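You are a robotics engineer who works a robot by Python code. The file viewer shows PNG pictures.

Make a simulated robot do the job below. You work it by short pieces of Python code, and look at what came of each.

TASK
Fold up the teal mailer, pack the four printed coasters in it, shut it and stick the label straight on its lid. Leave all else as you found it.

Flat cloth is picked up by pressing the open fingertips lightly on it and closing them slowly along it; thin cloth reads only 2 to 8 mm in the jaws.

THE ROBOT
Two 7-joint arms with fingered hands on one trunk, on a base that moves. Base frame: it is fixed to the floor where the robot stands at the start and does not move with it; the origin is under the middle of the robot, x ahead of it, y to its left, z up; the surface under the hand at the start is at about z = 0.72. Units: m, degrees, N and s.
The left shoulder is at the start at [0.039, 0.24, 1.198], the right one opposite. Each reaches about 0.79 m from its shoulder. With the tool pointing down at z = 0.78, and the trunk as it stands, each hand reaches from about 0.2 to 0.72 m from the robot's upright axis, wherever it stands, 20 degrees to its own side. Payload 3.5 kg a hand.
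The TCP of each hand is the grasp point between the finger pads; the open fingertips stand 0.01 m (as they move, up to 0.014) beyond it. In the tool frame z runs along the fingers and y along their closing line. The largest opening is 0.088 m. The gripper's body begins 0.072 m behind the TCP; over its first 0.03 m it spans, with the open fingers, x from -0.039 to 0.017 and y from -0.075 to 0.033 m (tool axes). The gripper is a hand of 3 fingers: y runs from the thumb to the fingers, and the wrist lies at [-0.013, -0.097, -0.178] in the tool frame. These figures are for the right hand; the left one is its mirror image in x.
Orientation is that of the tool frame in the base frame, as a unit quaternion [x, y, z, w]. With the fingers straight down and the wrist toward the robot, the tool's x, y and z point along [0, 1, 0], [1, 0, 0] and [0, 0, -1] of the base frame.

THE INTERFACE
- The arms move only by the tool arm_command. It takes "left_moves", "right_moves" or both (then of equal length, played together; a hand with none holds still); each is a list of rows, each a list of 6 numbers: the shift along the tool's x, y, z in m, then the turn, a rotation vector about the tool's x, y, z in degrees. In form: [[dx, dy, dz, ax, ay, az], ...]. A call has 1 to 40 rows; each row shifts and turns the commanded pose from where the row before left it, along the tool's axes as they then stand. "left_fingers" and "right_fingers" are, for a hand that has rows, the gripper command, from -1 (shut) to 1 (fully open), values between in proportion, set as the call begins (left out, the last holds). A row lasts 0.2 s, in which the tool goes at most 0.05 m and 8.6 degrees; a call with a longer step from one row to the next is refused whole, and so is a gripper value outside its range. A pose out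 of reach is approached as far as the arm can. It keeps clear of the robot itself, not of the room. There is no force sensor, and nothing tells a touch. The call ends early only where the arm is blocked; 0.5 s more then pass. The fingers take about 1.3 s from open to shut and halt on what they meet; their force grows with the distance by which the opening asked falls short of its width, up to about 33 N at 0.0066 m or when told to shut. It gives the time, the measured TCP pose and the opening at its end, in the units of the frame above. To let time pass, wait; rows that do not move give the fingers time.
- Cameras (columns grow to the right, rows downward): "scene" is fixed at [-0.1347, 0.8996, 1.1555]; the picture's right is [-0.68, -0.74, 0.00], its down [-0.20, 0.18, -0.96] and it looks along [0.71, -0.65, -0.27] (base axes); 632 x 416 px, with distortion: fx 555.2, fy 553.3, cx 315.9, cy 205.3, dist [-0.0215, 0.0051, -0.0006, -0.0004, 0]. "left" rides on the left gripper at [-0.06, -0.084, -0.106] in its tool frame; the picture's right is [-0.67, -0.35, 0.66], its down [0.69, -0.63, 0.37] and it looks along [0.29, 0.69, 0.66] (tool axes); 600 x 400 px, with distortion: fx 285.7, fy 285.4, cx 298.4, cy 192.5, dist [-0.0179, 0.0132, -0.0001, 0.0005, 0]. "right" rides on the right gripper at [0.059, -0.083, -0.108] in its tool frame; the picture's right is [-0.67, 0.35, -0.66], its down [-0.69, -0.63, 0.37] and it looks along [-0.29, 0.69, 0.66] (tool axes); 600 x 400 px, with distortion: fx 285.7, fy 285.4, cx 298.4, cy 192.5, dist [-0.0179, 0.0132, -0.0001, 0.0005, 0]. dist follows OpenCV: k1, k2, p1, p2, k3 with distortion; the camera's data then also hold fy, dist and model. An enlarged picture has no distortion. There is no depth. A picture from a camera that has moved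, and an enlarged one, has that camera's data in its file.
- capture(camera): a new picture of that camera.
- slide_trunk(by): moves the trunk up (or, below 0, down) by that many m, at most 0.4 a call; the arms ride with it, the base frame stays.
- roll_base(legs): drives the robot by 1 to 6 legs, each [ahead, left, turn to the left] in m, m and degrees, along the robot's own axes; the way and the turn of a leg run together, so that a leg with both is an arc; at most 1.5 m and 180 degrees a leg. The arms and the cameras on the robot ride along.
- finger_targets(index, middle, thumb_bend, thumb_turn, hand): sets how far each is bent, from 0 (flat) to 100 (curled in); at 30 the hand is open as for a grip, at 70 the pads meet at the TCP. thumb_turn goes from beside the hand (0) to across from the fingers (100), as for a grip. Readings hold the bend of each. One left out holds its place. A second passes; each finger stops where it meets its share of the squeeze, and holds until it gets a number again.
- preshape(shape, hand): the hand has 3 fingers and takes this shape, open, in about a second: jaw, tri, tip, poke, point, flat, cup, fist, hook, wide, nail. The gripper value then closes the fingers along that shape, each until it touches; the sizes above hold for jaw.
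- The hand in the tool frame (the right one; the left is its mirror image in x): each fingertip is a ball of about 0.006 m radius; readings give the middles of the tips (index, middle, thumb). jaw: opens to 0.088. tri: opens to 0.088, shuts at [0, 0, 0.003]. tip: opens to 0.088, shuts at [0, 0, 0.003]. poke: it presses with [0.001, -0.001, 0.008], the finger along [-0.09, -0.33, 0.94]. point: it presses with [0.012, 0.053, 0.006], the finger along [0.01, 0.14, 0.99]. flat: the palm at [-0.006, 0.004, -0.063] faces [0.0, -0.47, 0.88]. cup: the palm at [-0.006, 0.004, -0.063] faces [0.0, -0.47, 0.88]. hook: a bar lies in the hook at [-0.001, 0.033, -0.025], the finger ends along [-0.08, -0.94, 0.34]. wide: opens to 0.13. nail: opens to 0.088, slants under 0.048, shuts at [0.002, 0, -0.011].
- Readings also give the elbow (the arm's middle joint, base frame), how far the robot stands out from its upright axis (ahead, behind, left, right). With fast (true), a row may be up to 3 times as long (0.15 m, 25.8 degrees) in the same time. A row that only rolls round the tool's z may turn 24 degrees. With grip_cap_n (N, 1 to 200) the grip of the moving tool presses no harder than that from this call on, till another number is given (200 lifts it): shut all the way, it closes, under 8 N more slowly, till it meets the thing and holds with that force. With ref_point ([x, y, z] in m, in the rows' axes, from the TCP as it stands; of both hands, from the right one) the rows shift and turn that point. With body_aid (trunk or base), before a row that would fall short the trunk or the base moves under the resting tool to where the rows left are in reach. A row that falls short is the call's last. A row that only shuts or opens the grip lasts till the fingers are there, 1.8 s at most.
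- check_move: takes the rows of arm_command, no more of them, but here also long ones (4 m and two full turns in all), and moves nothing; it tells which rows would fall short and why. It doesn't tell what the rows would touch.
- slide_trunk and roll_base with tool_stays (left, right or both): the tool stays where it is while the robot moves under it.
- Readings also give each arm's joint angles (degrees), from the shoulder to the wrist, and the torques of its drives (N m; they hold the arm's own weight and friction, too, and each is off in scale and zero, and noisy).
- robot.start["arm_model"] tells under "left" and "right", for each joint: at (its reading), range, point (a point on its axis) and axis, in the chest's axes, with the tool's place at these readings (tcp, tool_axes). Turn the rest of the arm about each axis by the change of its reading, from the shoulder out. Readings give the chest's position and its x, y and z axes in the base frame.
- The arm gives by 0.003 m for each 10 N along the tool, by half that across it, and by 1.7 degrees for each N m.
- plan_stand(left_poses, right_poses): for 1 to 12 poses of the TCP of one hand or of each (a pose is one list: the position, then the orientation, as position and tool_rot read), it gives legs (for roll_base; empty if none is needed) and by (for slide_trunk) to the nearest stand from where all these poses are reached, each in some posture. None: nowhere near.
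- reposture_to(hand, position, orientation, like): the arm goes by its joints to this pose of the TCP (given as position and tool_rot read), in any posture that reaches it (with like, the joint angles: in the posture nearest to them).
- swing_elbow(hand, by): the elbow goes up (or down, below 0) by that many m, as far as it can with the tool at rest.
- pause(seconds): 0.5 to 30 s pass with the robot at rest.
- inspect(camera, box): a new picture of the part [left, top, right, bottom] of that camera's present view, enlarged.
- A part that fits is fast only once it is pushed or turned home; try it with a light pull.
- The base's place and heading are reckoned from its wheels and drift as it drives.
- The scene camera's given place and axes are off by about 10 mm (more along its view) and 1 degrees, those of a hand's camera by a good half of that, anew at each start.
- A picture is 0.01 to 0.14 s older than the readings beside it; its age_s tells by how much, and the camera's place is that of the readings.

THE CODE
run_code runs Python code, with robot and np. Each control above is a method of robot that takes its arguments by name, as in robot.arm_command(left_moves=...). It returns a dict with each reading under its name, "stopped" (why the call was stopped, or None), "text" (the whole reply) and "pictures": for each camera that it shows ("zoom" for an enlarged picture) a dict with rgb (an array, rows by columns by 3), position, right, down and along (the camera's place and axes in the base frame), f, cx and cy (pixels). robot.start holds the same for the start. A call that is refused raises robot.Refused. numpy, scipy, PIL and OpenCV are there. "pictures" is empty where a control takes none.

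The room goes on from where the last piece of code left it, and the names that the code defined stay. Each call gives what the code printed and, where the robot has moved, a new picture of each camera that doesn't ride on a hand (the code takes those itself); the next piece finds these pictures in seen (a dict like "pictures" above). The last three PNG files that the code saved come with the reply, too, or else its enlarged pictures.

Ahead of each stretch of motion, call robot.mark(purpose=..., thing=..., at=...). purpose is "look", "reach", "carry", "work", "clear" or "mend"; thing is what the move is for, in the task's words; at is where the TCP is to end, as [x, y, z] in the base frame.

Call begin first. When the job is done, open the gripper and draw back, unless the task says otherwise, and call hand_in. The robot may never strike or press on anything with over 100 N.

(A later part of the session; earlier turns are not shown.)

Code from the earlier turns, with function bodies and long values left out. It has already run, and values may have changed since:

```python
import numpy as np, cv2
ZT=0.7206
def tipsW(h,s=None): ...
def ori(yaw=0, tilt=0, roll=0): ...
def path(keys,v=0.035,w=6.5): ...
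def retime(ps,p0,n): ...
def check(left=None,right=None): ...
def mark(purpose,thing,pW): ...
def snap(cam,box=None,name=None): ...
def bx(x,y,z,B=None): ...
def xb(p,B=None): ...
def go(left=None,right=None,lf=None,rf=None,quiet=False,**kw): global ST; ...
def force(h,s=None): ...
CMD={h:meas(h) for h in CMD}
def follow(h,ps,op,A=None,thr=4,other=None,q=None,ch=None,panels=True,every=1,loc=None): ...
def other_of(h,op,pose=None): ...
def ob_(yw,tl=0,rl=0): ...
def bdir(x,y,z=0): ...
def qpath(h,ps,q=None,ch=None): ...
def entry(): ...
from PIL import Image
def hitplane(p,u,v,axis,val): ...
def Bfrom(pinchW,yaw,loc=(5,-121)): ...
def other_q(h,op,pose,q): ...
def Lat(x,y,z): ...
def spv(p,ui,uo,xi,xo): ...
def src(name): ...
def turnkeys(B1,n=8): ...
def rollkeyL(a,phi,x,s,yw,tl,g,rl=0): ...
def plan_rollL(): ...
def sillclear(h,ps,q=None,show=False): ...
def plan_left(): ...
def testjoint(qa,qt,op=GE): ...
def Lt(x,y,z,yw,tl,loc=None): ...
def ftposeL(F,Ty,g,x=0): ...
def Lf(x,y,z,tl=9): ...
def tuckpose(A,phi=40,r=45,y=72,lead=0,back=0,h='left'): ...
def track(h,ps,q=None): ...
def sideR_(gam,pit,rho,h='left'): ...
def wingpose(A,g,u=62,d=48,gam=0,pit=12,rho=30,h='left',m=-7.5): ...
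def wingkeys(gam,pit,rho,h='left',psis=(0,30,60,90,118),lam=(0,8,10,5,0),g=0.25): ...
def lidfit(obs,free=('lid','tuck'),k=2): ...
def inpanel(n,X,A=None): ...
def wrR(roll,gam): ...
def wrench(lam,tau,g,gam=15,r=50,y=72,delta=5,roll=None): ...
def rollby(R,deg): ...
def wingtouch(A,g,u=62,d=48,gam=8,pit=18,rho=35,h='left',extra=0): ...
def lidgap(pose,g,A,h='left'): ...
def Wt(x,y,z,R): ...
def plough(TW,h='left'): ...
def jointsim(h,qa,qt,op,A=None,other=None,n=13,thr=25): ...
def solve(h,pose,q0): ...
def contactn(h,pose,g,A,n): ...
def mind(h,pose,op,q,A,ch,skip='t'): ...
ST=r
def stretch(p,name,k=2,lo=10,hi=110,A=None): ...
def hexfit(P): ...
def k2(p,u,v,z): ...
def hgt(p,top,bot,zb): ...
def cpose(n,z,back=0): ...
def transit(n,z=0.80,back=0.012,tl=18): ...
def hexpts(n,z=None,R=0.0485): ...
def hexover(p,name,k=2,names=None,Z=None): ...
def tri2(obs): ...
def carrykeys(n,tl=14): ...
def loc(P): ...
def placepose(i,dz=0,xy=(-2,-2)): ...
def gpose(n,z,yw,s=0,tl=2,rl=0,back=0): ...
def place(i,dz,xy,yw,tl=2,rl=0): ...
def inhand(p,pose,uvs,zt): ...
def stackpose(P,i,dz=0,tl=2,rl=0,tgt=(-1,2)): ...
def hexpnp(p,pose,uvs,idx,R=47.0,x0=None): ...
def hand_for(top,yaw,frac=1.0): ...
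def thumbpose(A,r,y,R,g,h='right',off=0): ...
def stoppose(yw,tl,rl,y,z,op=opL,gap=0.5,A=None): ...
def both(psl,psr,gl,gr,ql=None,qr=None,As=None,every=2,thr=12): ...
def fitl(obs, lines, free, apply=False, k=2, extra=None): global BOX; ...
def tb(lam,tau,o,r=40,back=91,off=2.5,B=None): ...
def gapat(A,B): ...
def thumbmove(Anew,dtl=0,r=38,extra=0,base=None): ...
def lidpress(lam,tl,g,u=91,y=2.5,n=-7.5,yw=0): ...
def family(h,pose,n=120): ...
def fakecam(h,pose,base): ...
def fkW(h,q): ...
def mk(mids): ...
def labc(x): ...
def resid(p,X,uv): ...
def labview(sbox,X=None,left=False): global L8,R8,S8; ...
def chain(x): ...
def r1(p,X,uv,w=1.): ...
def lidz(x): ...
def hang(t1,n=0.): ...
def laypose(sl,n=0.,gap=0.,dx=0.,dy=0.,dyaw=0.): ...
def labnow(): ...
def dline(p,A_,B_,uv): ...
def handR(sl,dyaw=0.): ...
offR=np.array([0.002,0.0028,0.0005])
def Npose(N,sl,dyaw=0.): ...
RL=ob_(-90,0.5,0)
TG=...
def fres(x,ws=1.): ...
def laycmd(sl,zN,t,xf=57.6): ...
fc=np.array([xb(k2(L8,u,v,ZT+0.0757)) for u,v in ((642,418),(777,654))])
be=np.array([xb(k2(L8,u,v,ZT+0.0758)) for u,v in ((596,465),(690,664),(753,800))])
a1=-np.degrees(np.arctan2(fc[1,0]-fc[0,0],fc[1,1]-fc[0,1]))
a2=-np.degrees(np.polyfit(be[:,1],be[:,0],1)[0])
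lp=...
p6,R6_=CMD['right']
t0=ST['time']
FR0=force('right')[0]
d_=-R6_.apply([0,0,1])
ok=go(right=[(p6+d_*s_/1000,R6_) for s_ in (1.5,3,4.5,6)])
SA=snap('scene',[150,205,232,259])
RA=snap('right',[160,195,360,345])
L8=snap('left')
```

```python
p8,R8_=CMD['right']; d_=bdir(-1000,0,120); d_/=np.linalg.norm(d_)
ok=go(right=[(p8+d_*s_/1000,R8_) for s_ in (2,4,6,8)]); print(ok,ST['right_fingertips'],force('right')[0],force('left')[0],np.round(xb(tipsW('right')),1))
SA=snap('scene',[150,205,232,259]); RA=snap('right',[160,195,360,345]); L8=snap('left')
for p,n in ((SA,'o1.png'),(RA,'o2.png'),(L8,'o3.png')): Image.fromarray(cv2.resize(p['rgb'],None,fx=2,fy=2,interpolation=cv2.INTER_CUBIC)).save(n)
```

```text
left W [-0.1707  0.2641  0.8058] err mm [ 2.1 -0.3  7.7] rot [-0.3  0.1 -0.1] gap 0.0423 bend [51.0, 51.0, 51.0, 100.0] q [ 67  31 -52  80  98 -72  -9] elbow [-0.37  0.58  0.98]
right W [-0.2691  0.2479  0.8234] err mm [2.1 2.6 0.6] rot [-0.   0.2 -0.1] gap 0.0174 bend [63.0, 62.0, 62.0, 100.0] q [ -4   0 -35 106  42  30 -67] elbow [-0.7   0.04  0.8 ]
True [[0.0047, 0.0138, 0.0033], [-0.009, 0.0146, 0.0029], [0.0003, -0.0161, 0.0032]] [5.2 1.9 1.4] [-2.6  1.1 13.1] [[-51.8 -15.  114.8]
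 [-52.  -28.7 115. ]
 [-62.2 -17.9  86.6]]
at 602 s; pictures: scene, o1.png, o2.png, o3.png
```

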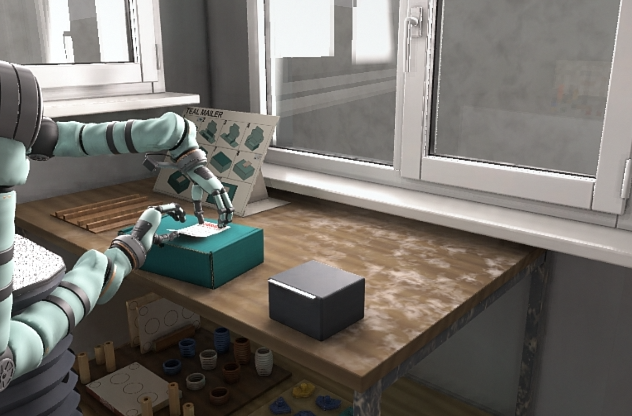

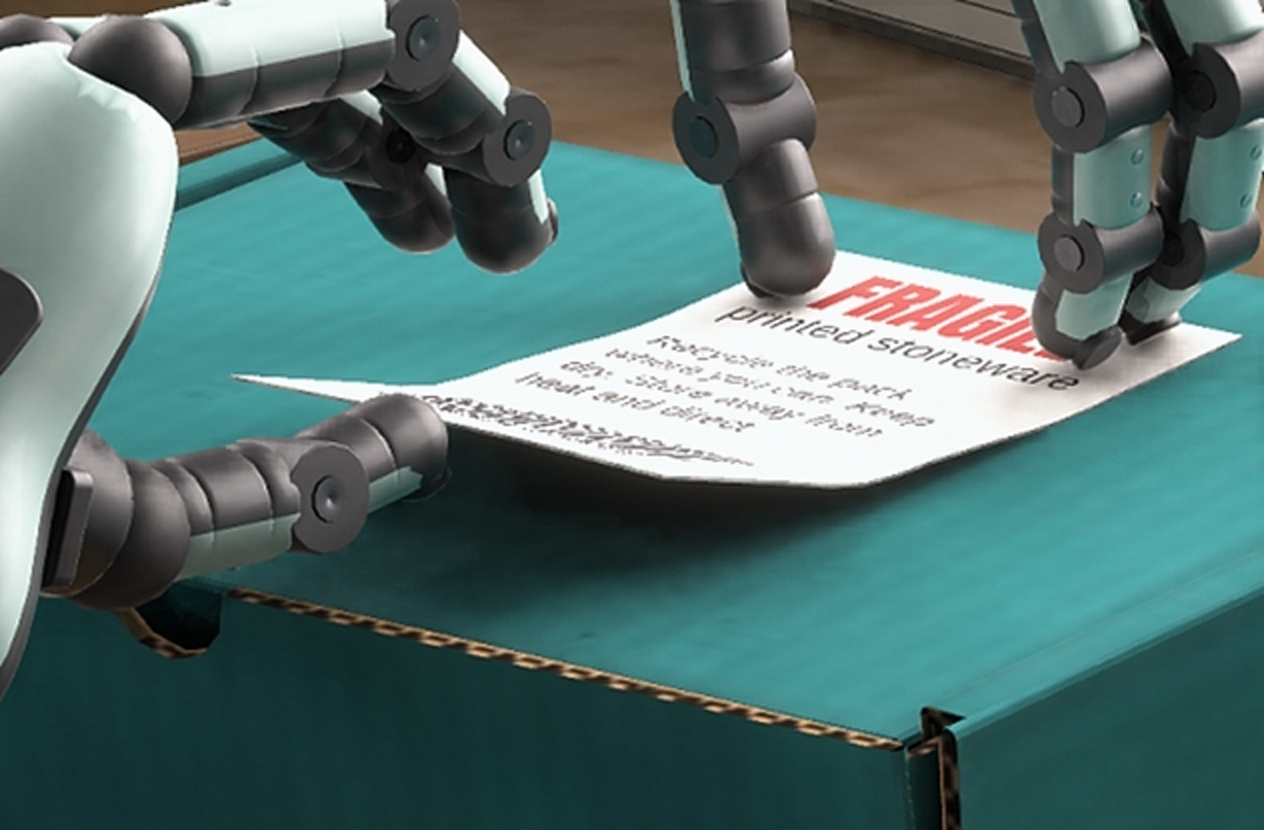

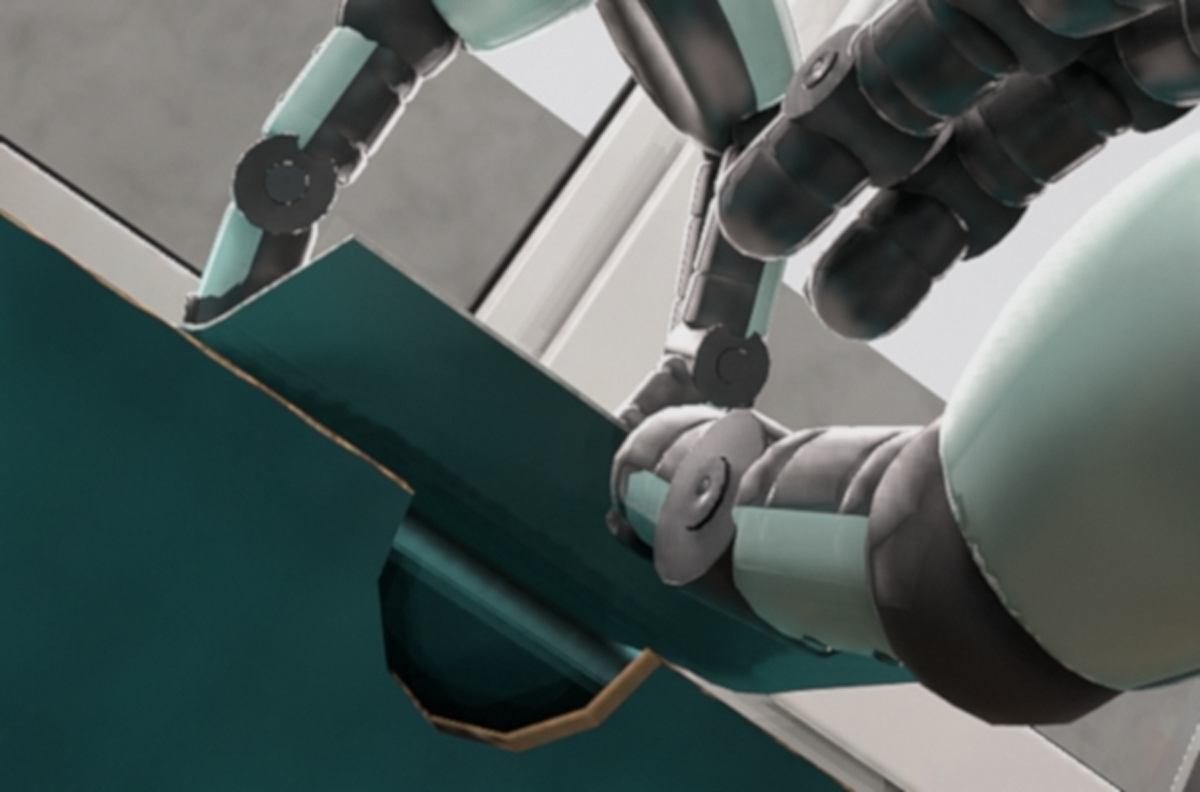

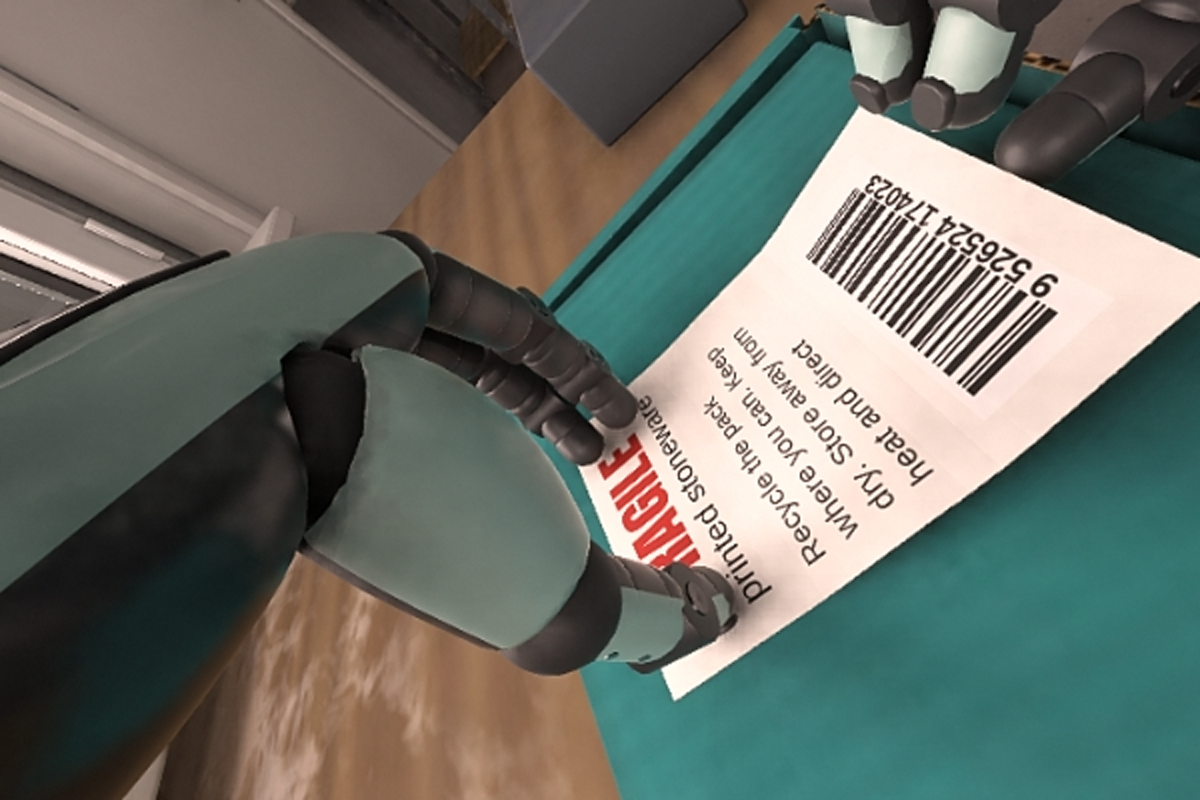

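```python
p9,R9_=CMD['right']; P9=xb(p9); print(np.round(P9,1))
psR=[(p9+d_*s_/1000,R9_) for s_ in (3,8)]
psR+=path([psR[-1],(bx(-92,-23,112),R9_),(bx(-135,-60,138),handR(22,0))],v=[0.012,0.016])
psL=[CMD['left']]*3+[lp(38,82),lp(37.5,88),lp(31,94),lp(19,96.5),lp(7,95),lp(0,91)]
n_=max(len(psR),len(psL)); psL=[CMD['left']]*(n_-len(psL))+psL; psR=psR+[psR[-1]]*(n_-len(psR)); print(n_)
follow('right',[(p_+offR,R_) for p_,R_ in psR],-0.6,thr=8,every=1)
r=check(left=psL,right=psR)
if 'every row' in r['text']:
    mark('clear','label',psR[-1][0]); ok=go(left=psL,right=psR); print(ok,force('left')[0])
    labview([135,190,275,283],TG,left=True)
```

```text
[-62.3 -21.2 102.2]
9
0 [-63 -19 103] [ -4   0 -35 106  42  30 -67]  
1 [-68 -19 104] [ -5   0 -36 107  42  30 -67]  
2 [-79 -19 108] [ -7   1 -37 109  41  30 -67]  
3 [-89 -21 112] [ -9   2 -37 111  41  29 -68]  
4 [-100  -25  118] [-11   2 -37 114  42  28 -68]  
5 [-111  -33  124] [-14   3 -37 118  43  27 -68]  
6 [-122  -44  131] [-16   4 -36 121  44  24 -69]  
7 [-132  -58  139] [-19   5 -35 125  47  21 -69]  
8 [-132  -58  139] [-19   5 -35 125  47  21 -69]  
every row is in reach
left fingertips at the last pose, as now bent (base frame): [[0.798, 0.357, 0.81], [0.802, 0.343, 0.809], [0.852, 0.369, 0.809]]
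right fingertips at the last pose, as now bent (base frame): [[0.757, 0.469, 0.871], [0.743, 0.464, 0.872], [0.75, 0.478, 0.843]]
left W [-0.2092  0.2555  0.8138] err mm [ 0.9 -1.6  2.2] rot [-0.2  0.2 -0.1] gap 0.0434 bend [51.0, 50.0, 50.0, 100.0] q [ 65  34 -54  91  94 -72   0] elbow [-0.37  0.6   0.97]
right W [-0.3335  0.1948  0.8603] err mm [1.6 1.6 1.7] rot [-0.2  0.2  0.2] gap 0.0174 bend [63.0, 62.0, 62.0, 100.0] q [-20   5 -35 126  46  20 -68] elbow [-0.79  0.02  0.83]
True [-3.6  1.6 -0.2]
at 606 s; pictures: scene, o1.png, o2.png, o3.png
```

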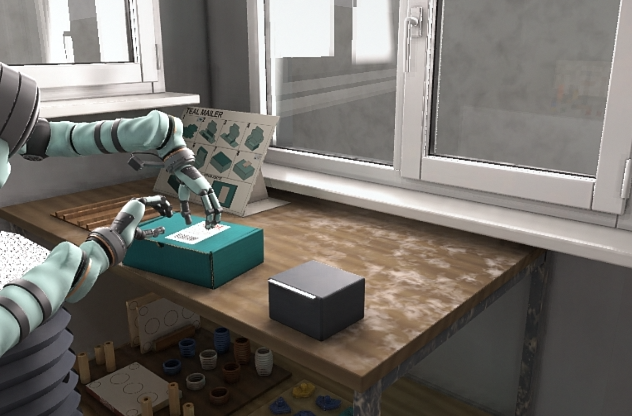

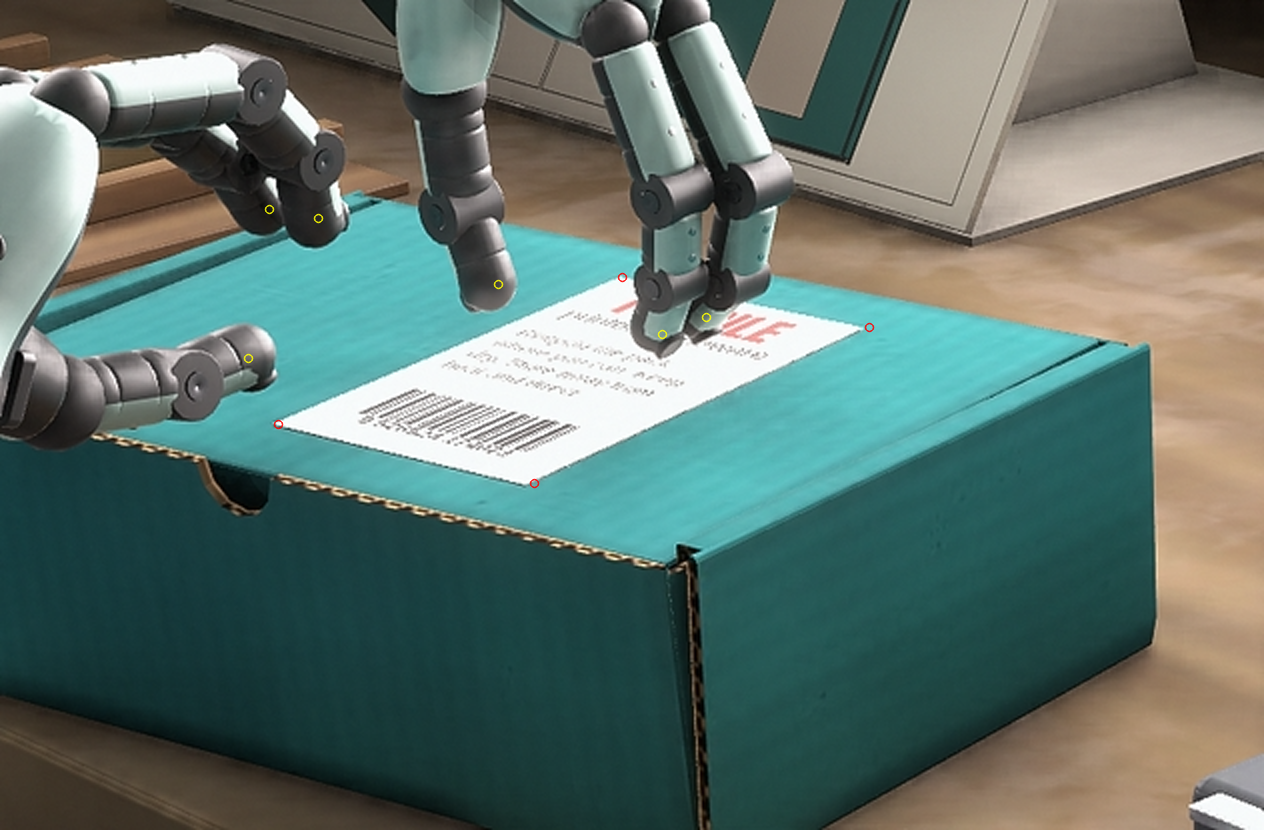

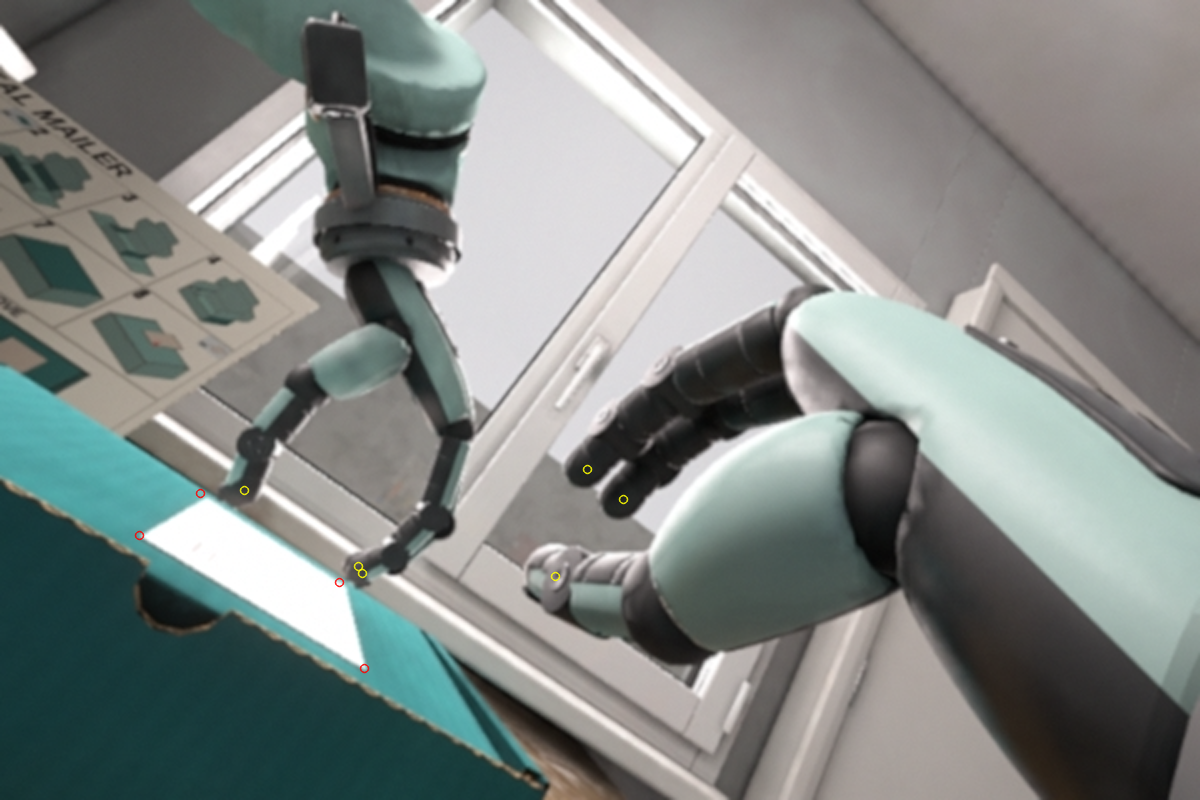

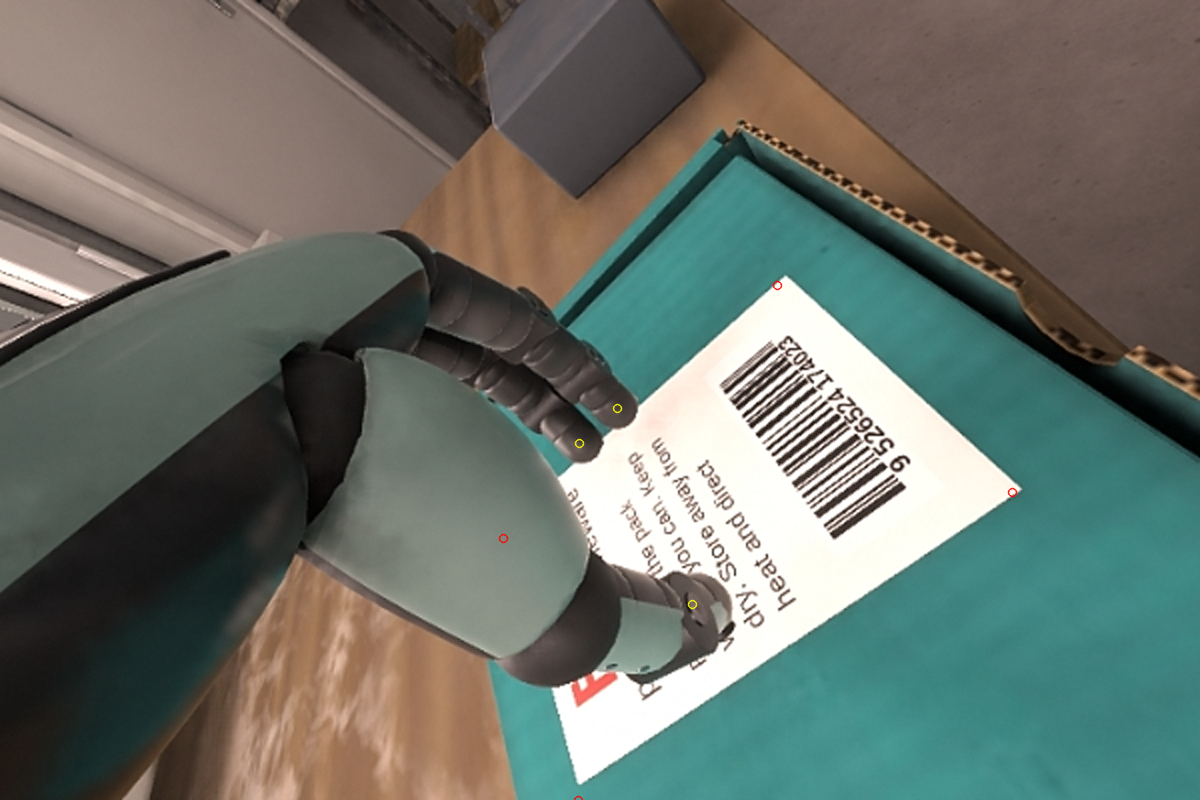

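```python
def onlid(p,u,v,dz=0.4):
    z=74.
    for _ in range(4): P_=xb(k2(p,u,v,ZT+z/1000)); z=lidz(P_[0])+dz
    return P_
lc=np.array([onlid(L8,u,v) for u,v in ((785,276),(1020,490),(580,784))]); fe=np.array([onlid(L8,u,v,0) for u,v in ((740,155),(1200,466))])
print(np.round(lc,1).tolist(),np.round(fe,1).tolist())
aN=-np.degrees(np.arctan2(lc[1,0]-lc[0,0],lc[1,1]-lc[0,1])); aS=np.degrees(np.arctan2(lc[2,1]-lc[1,1],lc[2,0]-lc[1,0])); aF=-np.degrees(np.arctan2(fe[1,0]-fe[0,0],fe[1,1]-fe[0,1])); print(aN,aS,aF)
if abs(aN-aF)<2.5:
    y_=-20.5
    psL=[lp(-2,86,y_),lp(-2.5,82,y_),lp(-2.5,79,y_)]+[lp(-2.5,76.5,y_)]*4
    mark('work','label',psL[-1][0]); ok=go(left=psL,quiet=True); print(ok,force('left')[0],np.round(xb(tipsW('left')),1).tolist())
    psL=[lp(-2.5,81,y_),lp(-3,87,y_),lp(-10,93,y_),lp(-22,95,y_),lp(-34,92,y_),lp(-41,86,y_),lp(-42,81.5,y_),lp(-42,78,y_)]+[lp(-42,75.3,y_)]*4
    mark('work','label',psL[-1][0]); ok=ok and go(left=psL); print(ok,force('left')[0],np.round(xb(tipsW('left')),1).tolist())
    labview([135,190,275,283],TG,left=True)
```

```text
[[-60.8, -58.4, 72.6], [-58.7, 18.1, 72.7], [55.4, 15.1, 75.8]] [[-81.0, -111.5, 71.7], [-79.0, 29.8, 71.7]]
-1.5550077277706613 -1.5172768623529453 -0.7830849620993835
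True [-0.9  0.4 13.2] [[-8.7, -49.5, 80.5], [6.4, -49.0, 80.9], [-2.5, 5.6, 80.1]]
left W [-0.2515  0.2492  0.8022] err mm [-0.1 -0.7  6.3] rot [-0.1 -0.  -0.1] gap 0.0426 bend [51.0, 51.0, 51.0, 100.0] q [ 62  35 -56 100  88 -71   8] elbow [-0.39  0.6   0.96]
right W [-0.3331  0.1965  0.8589] err mm [2.  3.2 0.3] rot [-0.2  0.1  0.1] gap 0.0174 bend [63.0, 62.0, 62.0, 100.0] q [-20   5 -35 126  46  20 -68] elbow [-0.79  0.02  0.83]
True [-2.1  1.7 14.7] [[-48.2, -48.4, 78.5], [-33.1, -48.0, 78.9], [-41.9, 6.7, 78.1]]
at 611 s; pictures: scene, o1.png, o2.png, o3.png
```

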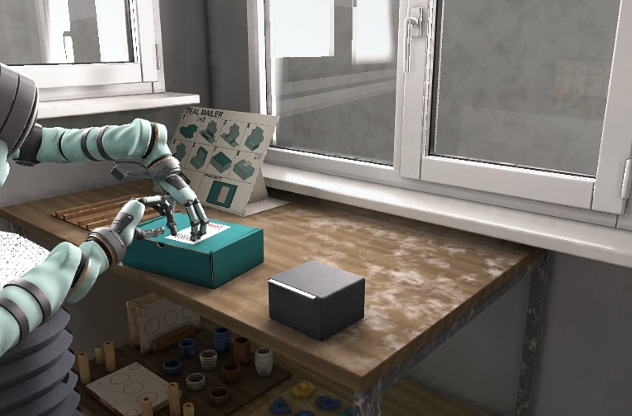

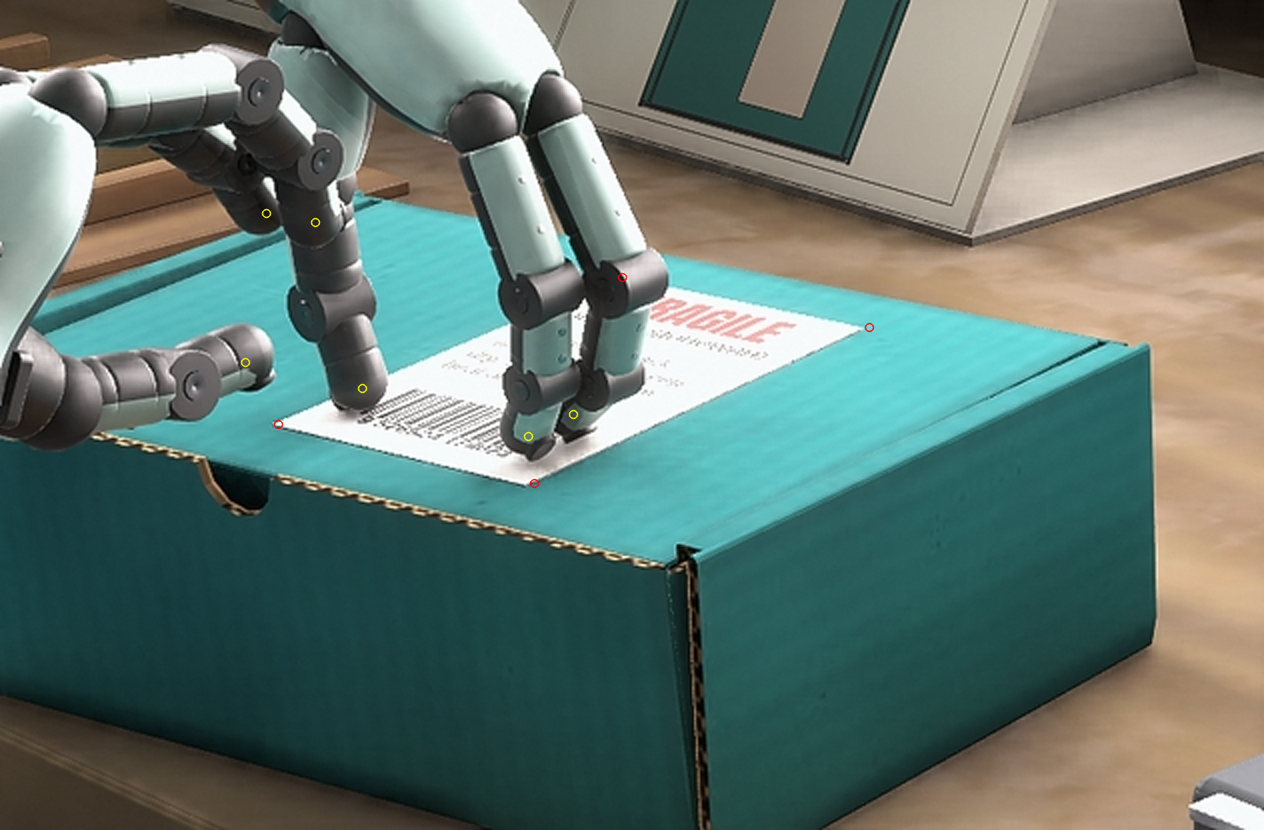

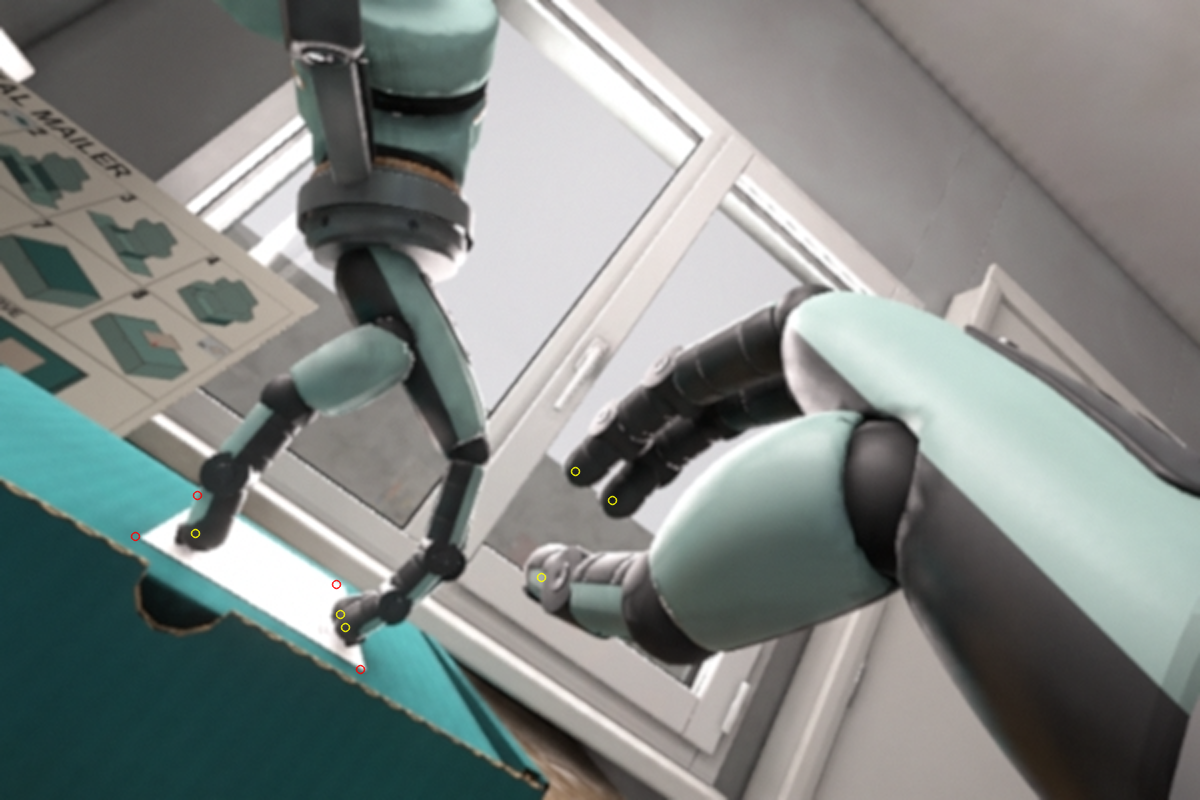

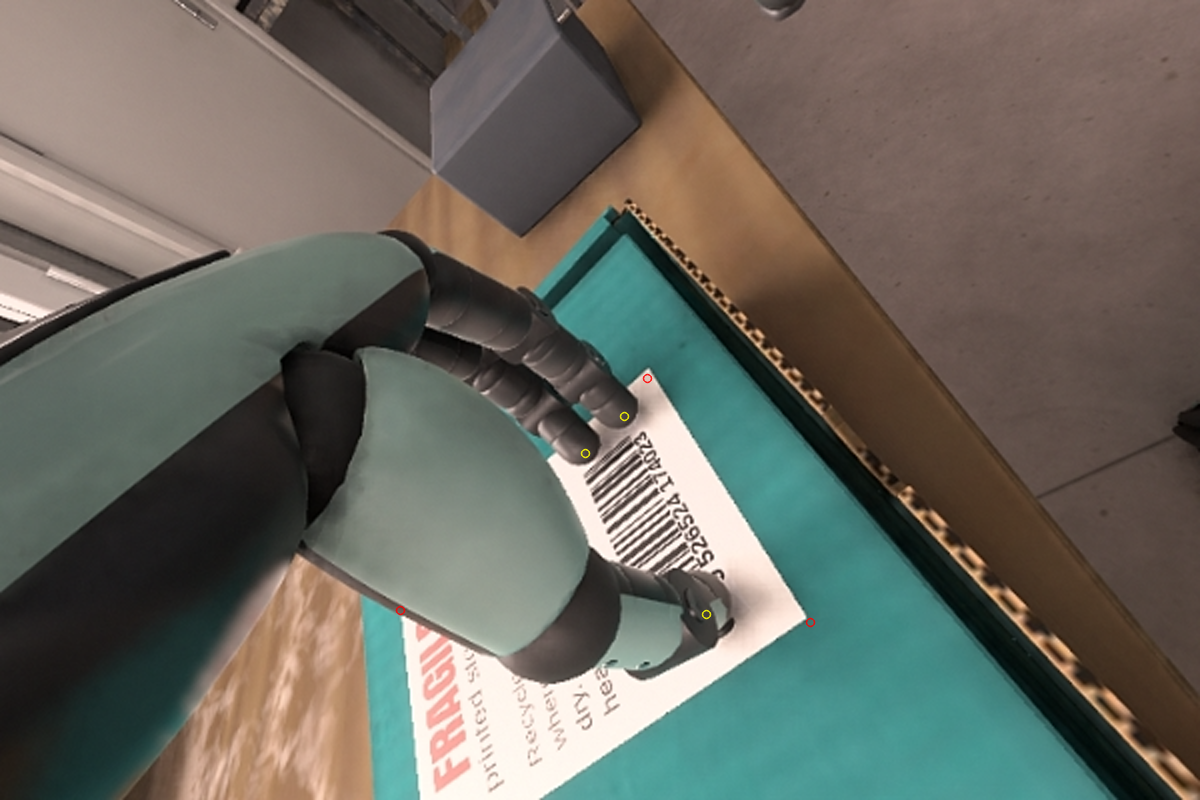

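```python
SB0=snap('scene',[150,205,270,284])
psL=[lp(-42,77.5,y_),lp(-42,79.3,y_),lp(-40,79.4,y_),lp(-37,79.5,y_),lp(-34,79.6,y_),lp(-32,79.7,y_)]
mark('work','label',psL[-1][0]); ok=go(left=psL); print(ok,force('left')[0],np.round(xb(tipsW('left')),1).tolist())
SB1=snap('scene',[150,205,270,284])
for p,n in ((SB0,'o1.png'),(SB1,'o2.png')): Image.fromarray(cv2.resize(p['rgb'],None,fx=2,fy=2,interpolation=cv2.INTER_CUBIC)).save(n)
def shift(a,b,u,v,w=22):
    A_=cv2.resize(cv2.cvtColor(a['rgb'],cv2.COLOR_RGB2GRAY),None,fx=2,fy=2,interpolation=cv2.INTER_CUBIC); B_=cv2.resize(cv2.cvtColor(b['rgb'],cv2.COLOR_RGB2GRAY),None,fx=2,fy=2,interpolation=cv2.INTER_CUBIC)
    m=cv2.matchTemplate(B_[v-w-55:v+w+55,u-w-55:u+w+55],A_[v-w:v+w,u-w:u+w],cv2.TM_CCOEFF_NORMED); _,s_,_,l=cv2.minMaxLoc(m); return l[0]-55,l[1]-55,round(s_,2)
print('label far right',shift(SB0,SB1,850,228),'label near right',shift(SB0,SB1,465,412),'box front corner',shift(SB0,SB1,642,500),'box back corner',shift(SB0,SB1,1170,250))
```

```text
left W [-0.2408  0.2506  0.8038] err mm [ 0.8 -1.2  3.5] rot [-0.2  0.2 -0.1] gap 0.0426 bend [51.0, 51.0, 50.0, 100.0] q [ 63  35 -55  98  90 -70   6] elbow [-0.38  0.6   0.96]
right W [-0.3329  0.1966  0.859 ] err mm [2.3 3.3 0.4] rot [-0.2  0.1  0.1] gap 0.0174 bend [63.0, 62.0, 62.0, 100.0] q [-20   5 -35 126  46  20 -68] elbow [-0.79  0.02  0.83]
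True [-4.2  1.   3.7] [[-37.4, -49.0, 80.1], [-22.3, -48.6, 80.4], [-32.7, 6.4, 80.8]]
label far right (0, 0, 1.0) label near right (35, -16, 0.91) box front corner (0, 0, 1.0) box back corner (0, 0, 1.0)
at 613 s; pictures: scene, o1.png, o2.png
```

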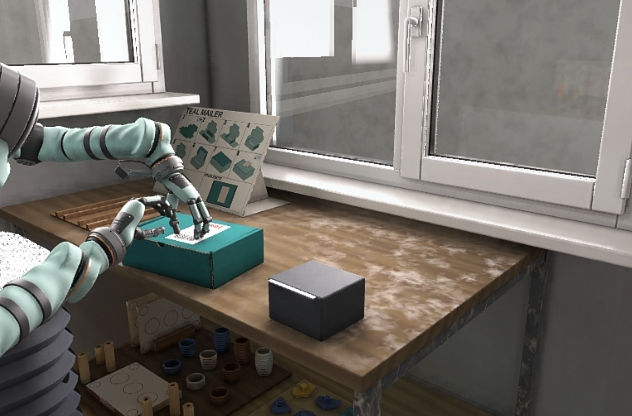

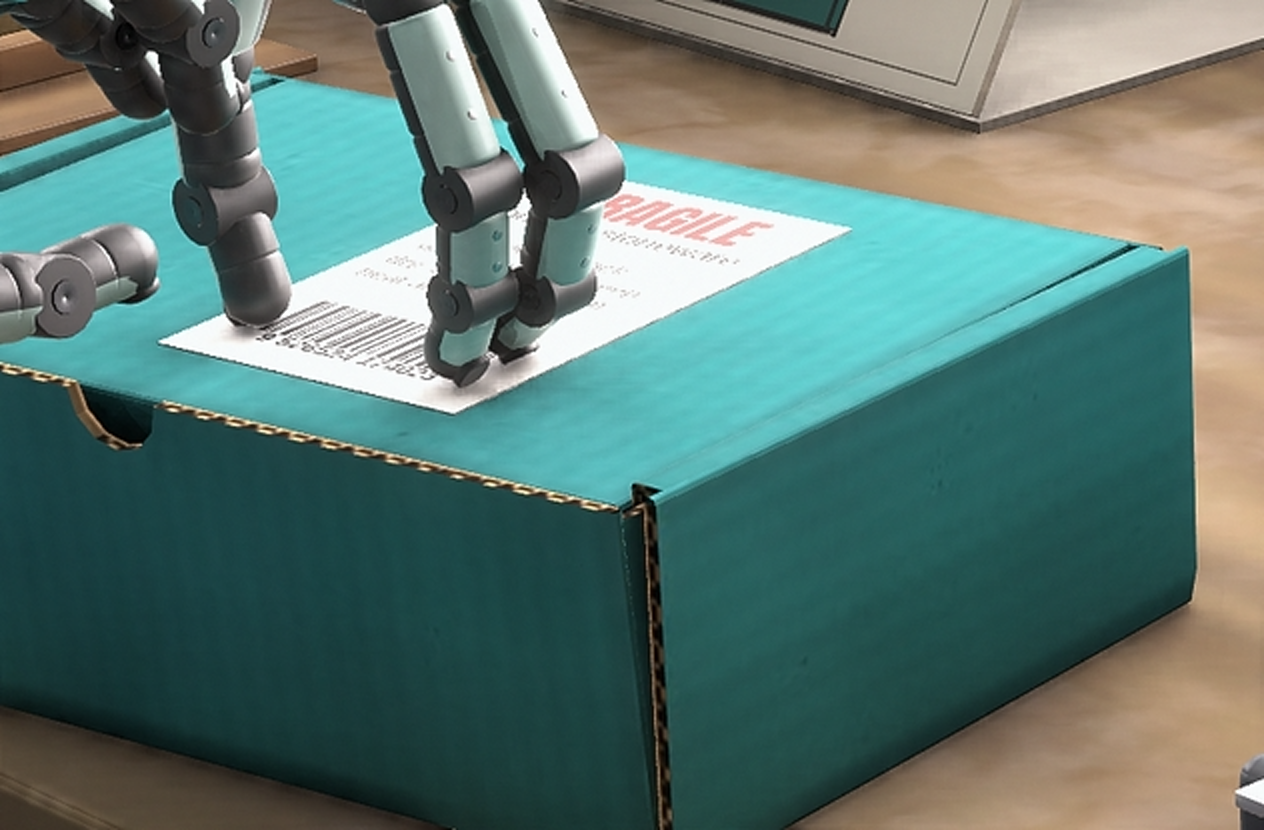

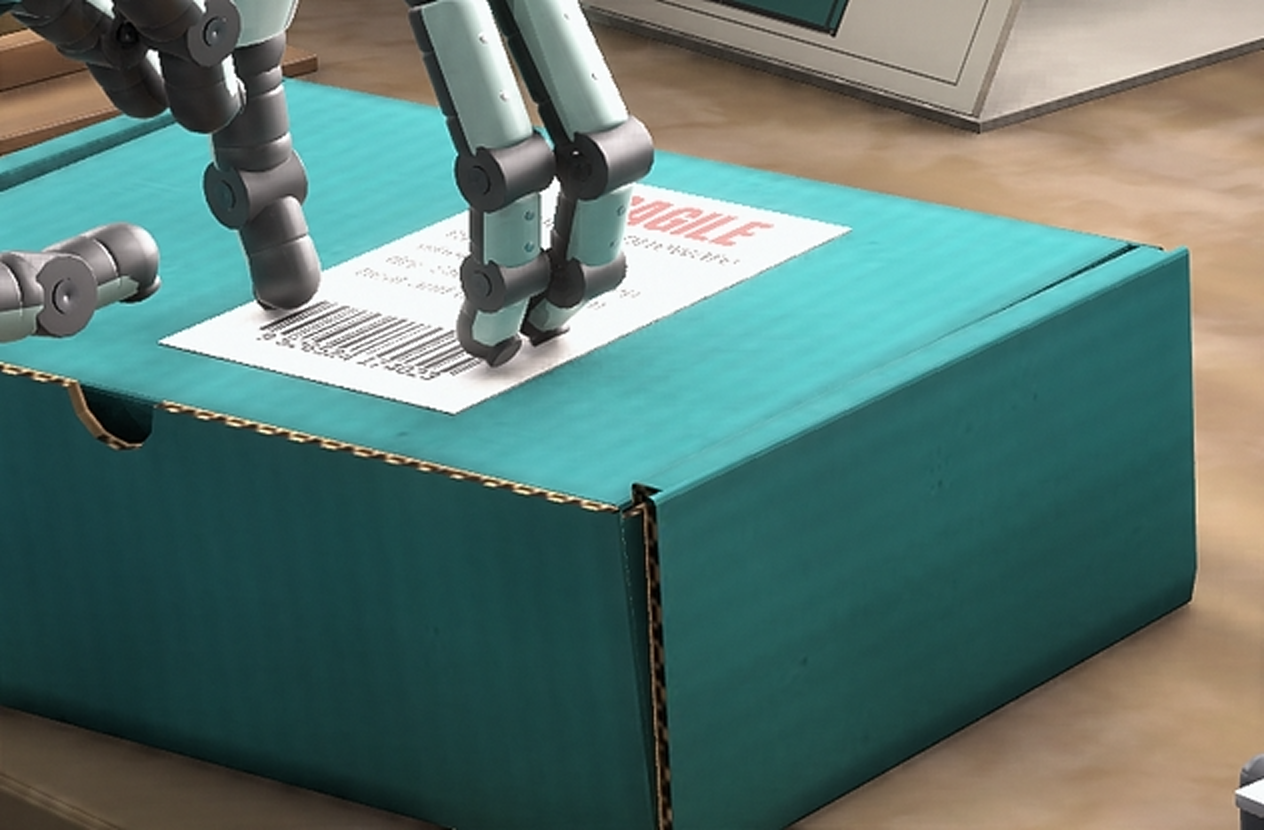

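```python
psS=[lp(x,79.7+(x+32)*0.027,y_) for x in (-26,-16,-4,8,20,32,41)]+[lp(45,85,y_),lp(46,95,y_)]
endL=(np.array([-0.27,0.43,0.92]),ob_(-75,5,0)); endR=(np.array([-0.365,0.09,0.875]),ori(5,76,0))
psL=path([psS[-1],(bx(36,5,135),RL),endL],v=[0.022,0.035],w=5); psR=retime(path([CMD['right'],endR]),CMD['right'],len(psL))
qS=qpath('left',psS)[-1][0]; follow('left',psL,1.6,q=qS,thr=15,every=2); follow('right',psR,1,thr=15,every=2)
print(src('sillclear'))
r=check(left=psS+psL,right=[CMD['right']]*len(psS)+psR)
print([np.round(o[2][3],2).tolist() for o in qpath('left',psL,qS)][::2])
if 'every row' in r['text']:
    mark('work','label',psS[-1][0]); ok=go(left=psS); print(ok,force('left')[0])
    SB2=snap('scene',[150,205,270,284]); print('label far right',shift(SB0,SB2,850,228,14),'near left',shift(SB0,SB2,165,342,14),'box',shift(SB0,SB2,642,500))
    Image.fromarray(cv2.resize(SB2['rgb'],None,fx=2,fy=2,interpolation=cv2.INTER_CUBIC)).save('o1.png')
```

```text
0 [ 44 -15 109] [ 69  33 -52  82 101 -73  -8]  
2 [ 36   5 135] [ 69  38 -51  88 104 -75  -4]  
4 [ 22  39 158] [ 67  46 -49  98 105 -76   1]  
6 [  1  92 180] [ 61  58 -44 111 105 -73   8]  
8 [-26 160 199] [ 51  74 -35 124 106 -65  11]  
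0 [-140  -71  140] [-20   8 -35 127  45  23 -67]  
2 [-151  -92  143] [-21  12 -34 128  43  28 -65]  
4 [-162 -113  147] [-22  17 -32 129  41  32 -63]  
6 [-173 -134  151] [-23  21 -31 130  39  36 -61]  
8 [-184 -156  154] [-24  25 -29 131  37  41 -59]  
None
every row is in reach
left fingertips at the last pose, as now bent (base frame): [[0.965, 0.43, 0.92], [0.973, 0.417, 0.92], [1.013, 0.456, 0.916]]
right fingertips at the last pose, as now bent (base frame): [[0.65, 0.487, 0.889], [0.636, 0.483, 0.89], [0.644, 0.493, 0.86]]
[[-0.36, 0.59, 0.99], [-0.37, 0.61, 1.0], [-0.38, 0.65, 1.01], [-0.42, 0.7, 1.03], [-0.48, 0.76, 1.06]]
left W [-0.165   0.2659  0.8167] err mm [ 0.  -0.9  1.1] rot [-0.2  0.2 -0.1] gap 0.0423 bend [51.0, 51.0, 50.0, 100.0] q [ 69  32 -52  80 100 -72  -9] elbow [-0.36  0.58  0.98]
right W [-0.3328  0.1966  0.859 ] err mm [2.4 3.3 0.4] rot [-0.2  0.1  0.1] gap 0.0174 bend [63.0, 62.0, 62.0, 100.0] q [-20   5 -35 126  46  20 -68] elbow [-0.79  0.02  0.83]
True [-4.6  2.   0.5]
label far right (0, 0, 0.97) near left (0, -1, 0.95) box (0, 0, 1.0)
at 616 s; pictures: scene, o1.png
```

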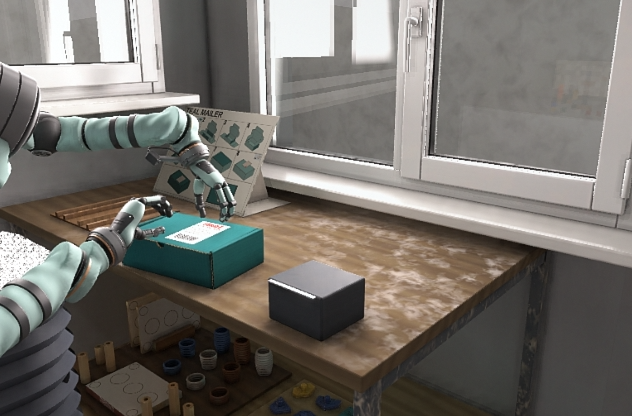

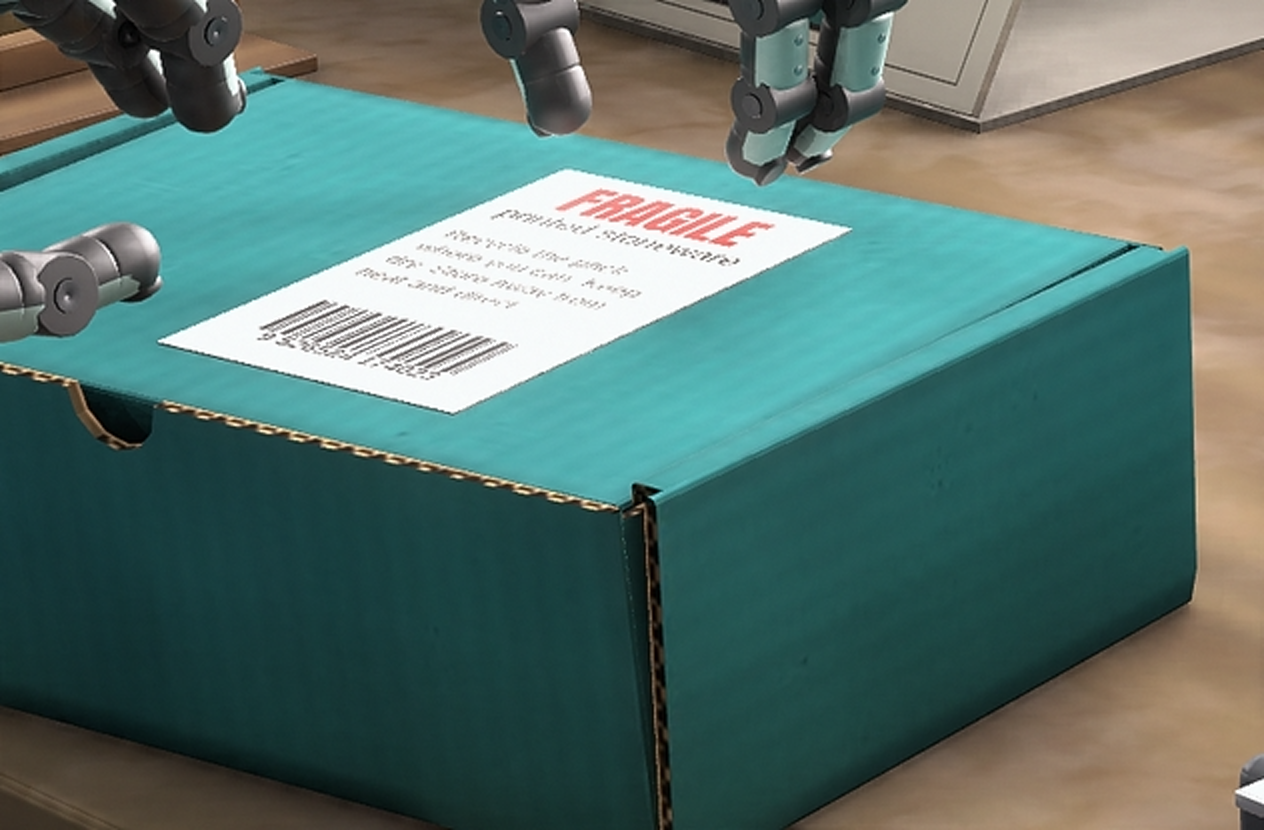

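```python
endL=(np.array([-0.25,0.36,0.935]),ob_(-80,3,0))
psL=path([CMD['left'],(bx(38,-2,138),RL),endL],v=[0.024,0.033],w=5); psR=retime(path([CMD['right'],endR]),CMD['right'],len(psL))
el=np.array([o[2][3] for o in qpath('left',psL)]); print(np.round(el[-1],2))
follow('left',psL,1.6,thr=15,every=2,other=other_of('right',1))
r=check(left=psL,right=psR)
if 'every row' in r['text'] and el[:,1].max()<0.735:
    mark('clear','teal mailer',endL[0]); ok=go(left=psL,right=psR,lf=1,rf=1); print(ok)
    SF=snap('scene',[40,95,380,345]); LF=snap('left')
    Image.fromarray(cv2.resize(SF['rgb'],None,fx=2,fy=2,interpolation=cv2.INTER_CUBIC)).save('o1.png')
    Image.fromarray(cv2.resize(LF['rgb'],None,fx=2,fy=2,interpolation=cv2.INTER_CUBIC)).save('o2.png')
    Image.fromarray(cv2.resize(robot.start['pictures']['scene']['rgb'],None,fx=2,fy=2,interpolation=cv2.INTER_CUBIC)).save('o3.png')
```

```text
[-0.42  0.71  1.05]
0 [ 43 -13 117] [ 69  34 -51  83 102 -74  -7]  
2 [ 30  13 158] [ 70  42 -50  93 106 -77   0]  
4 [  0  58 196] [ 68  53 -47 108 106 -76  11]  
5 [-19  87 214] [ 65  61 -44 117 106 -74  18]  
every row is in reach
left fingertips at the last pose, as now bent (base frame): [[0.897, 0.404, 0.934], [0.903, 0.391, 0.933], [0.948, 0.425, 0.932]]
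right fingertips at the last pose, as now bent (base frame): [[0.65, 0.487, 0.889], [0.636, 0.484, 0.89], [0.644, 0.493, 0.86]]
left W [-0.2478  0.3608  0.9343] err mm [ 2.2  0.8 -0.7] rot [-0.3  0.  -0.3] gap 0.1299 bend [13.0, 15.0, 0.0, 100.0] q [ 66  61 -44 118 106 -74  18] elbow [-0.41  0.71  1.05]
right W [-0.3609  0.0928  0.8755] err mm [4.1 2.8 0.5] rot [-0.2  0.1  0.1] gap 0.0821 bend [30.0, 30.0, 35.0, 97.0] q [-24  25 -29 131  38  40 -60] elbow [-0.8  -0.08  0.86]
True
at 617 s; pictures: scene, o1.png, o2.png, o3.png
```

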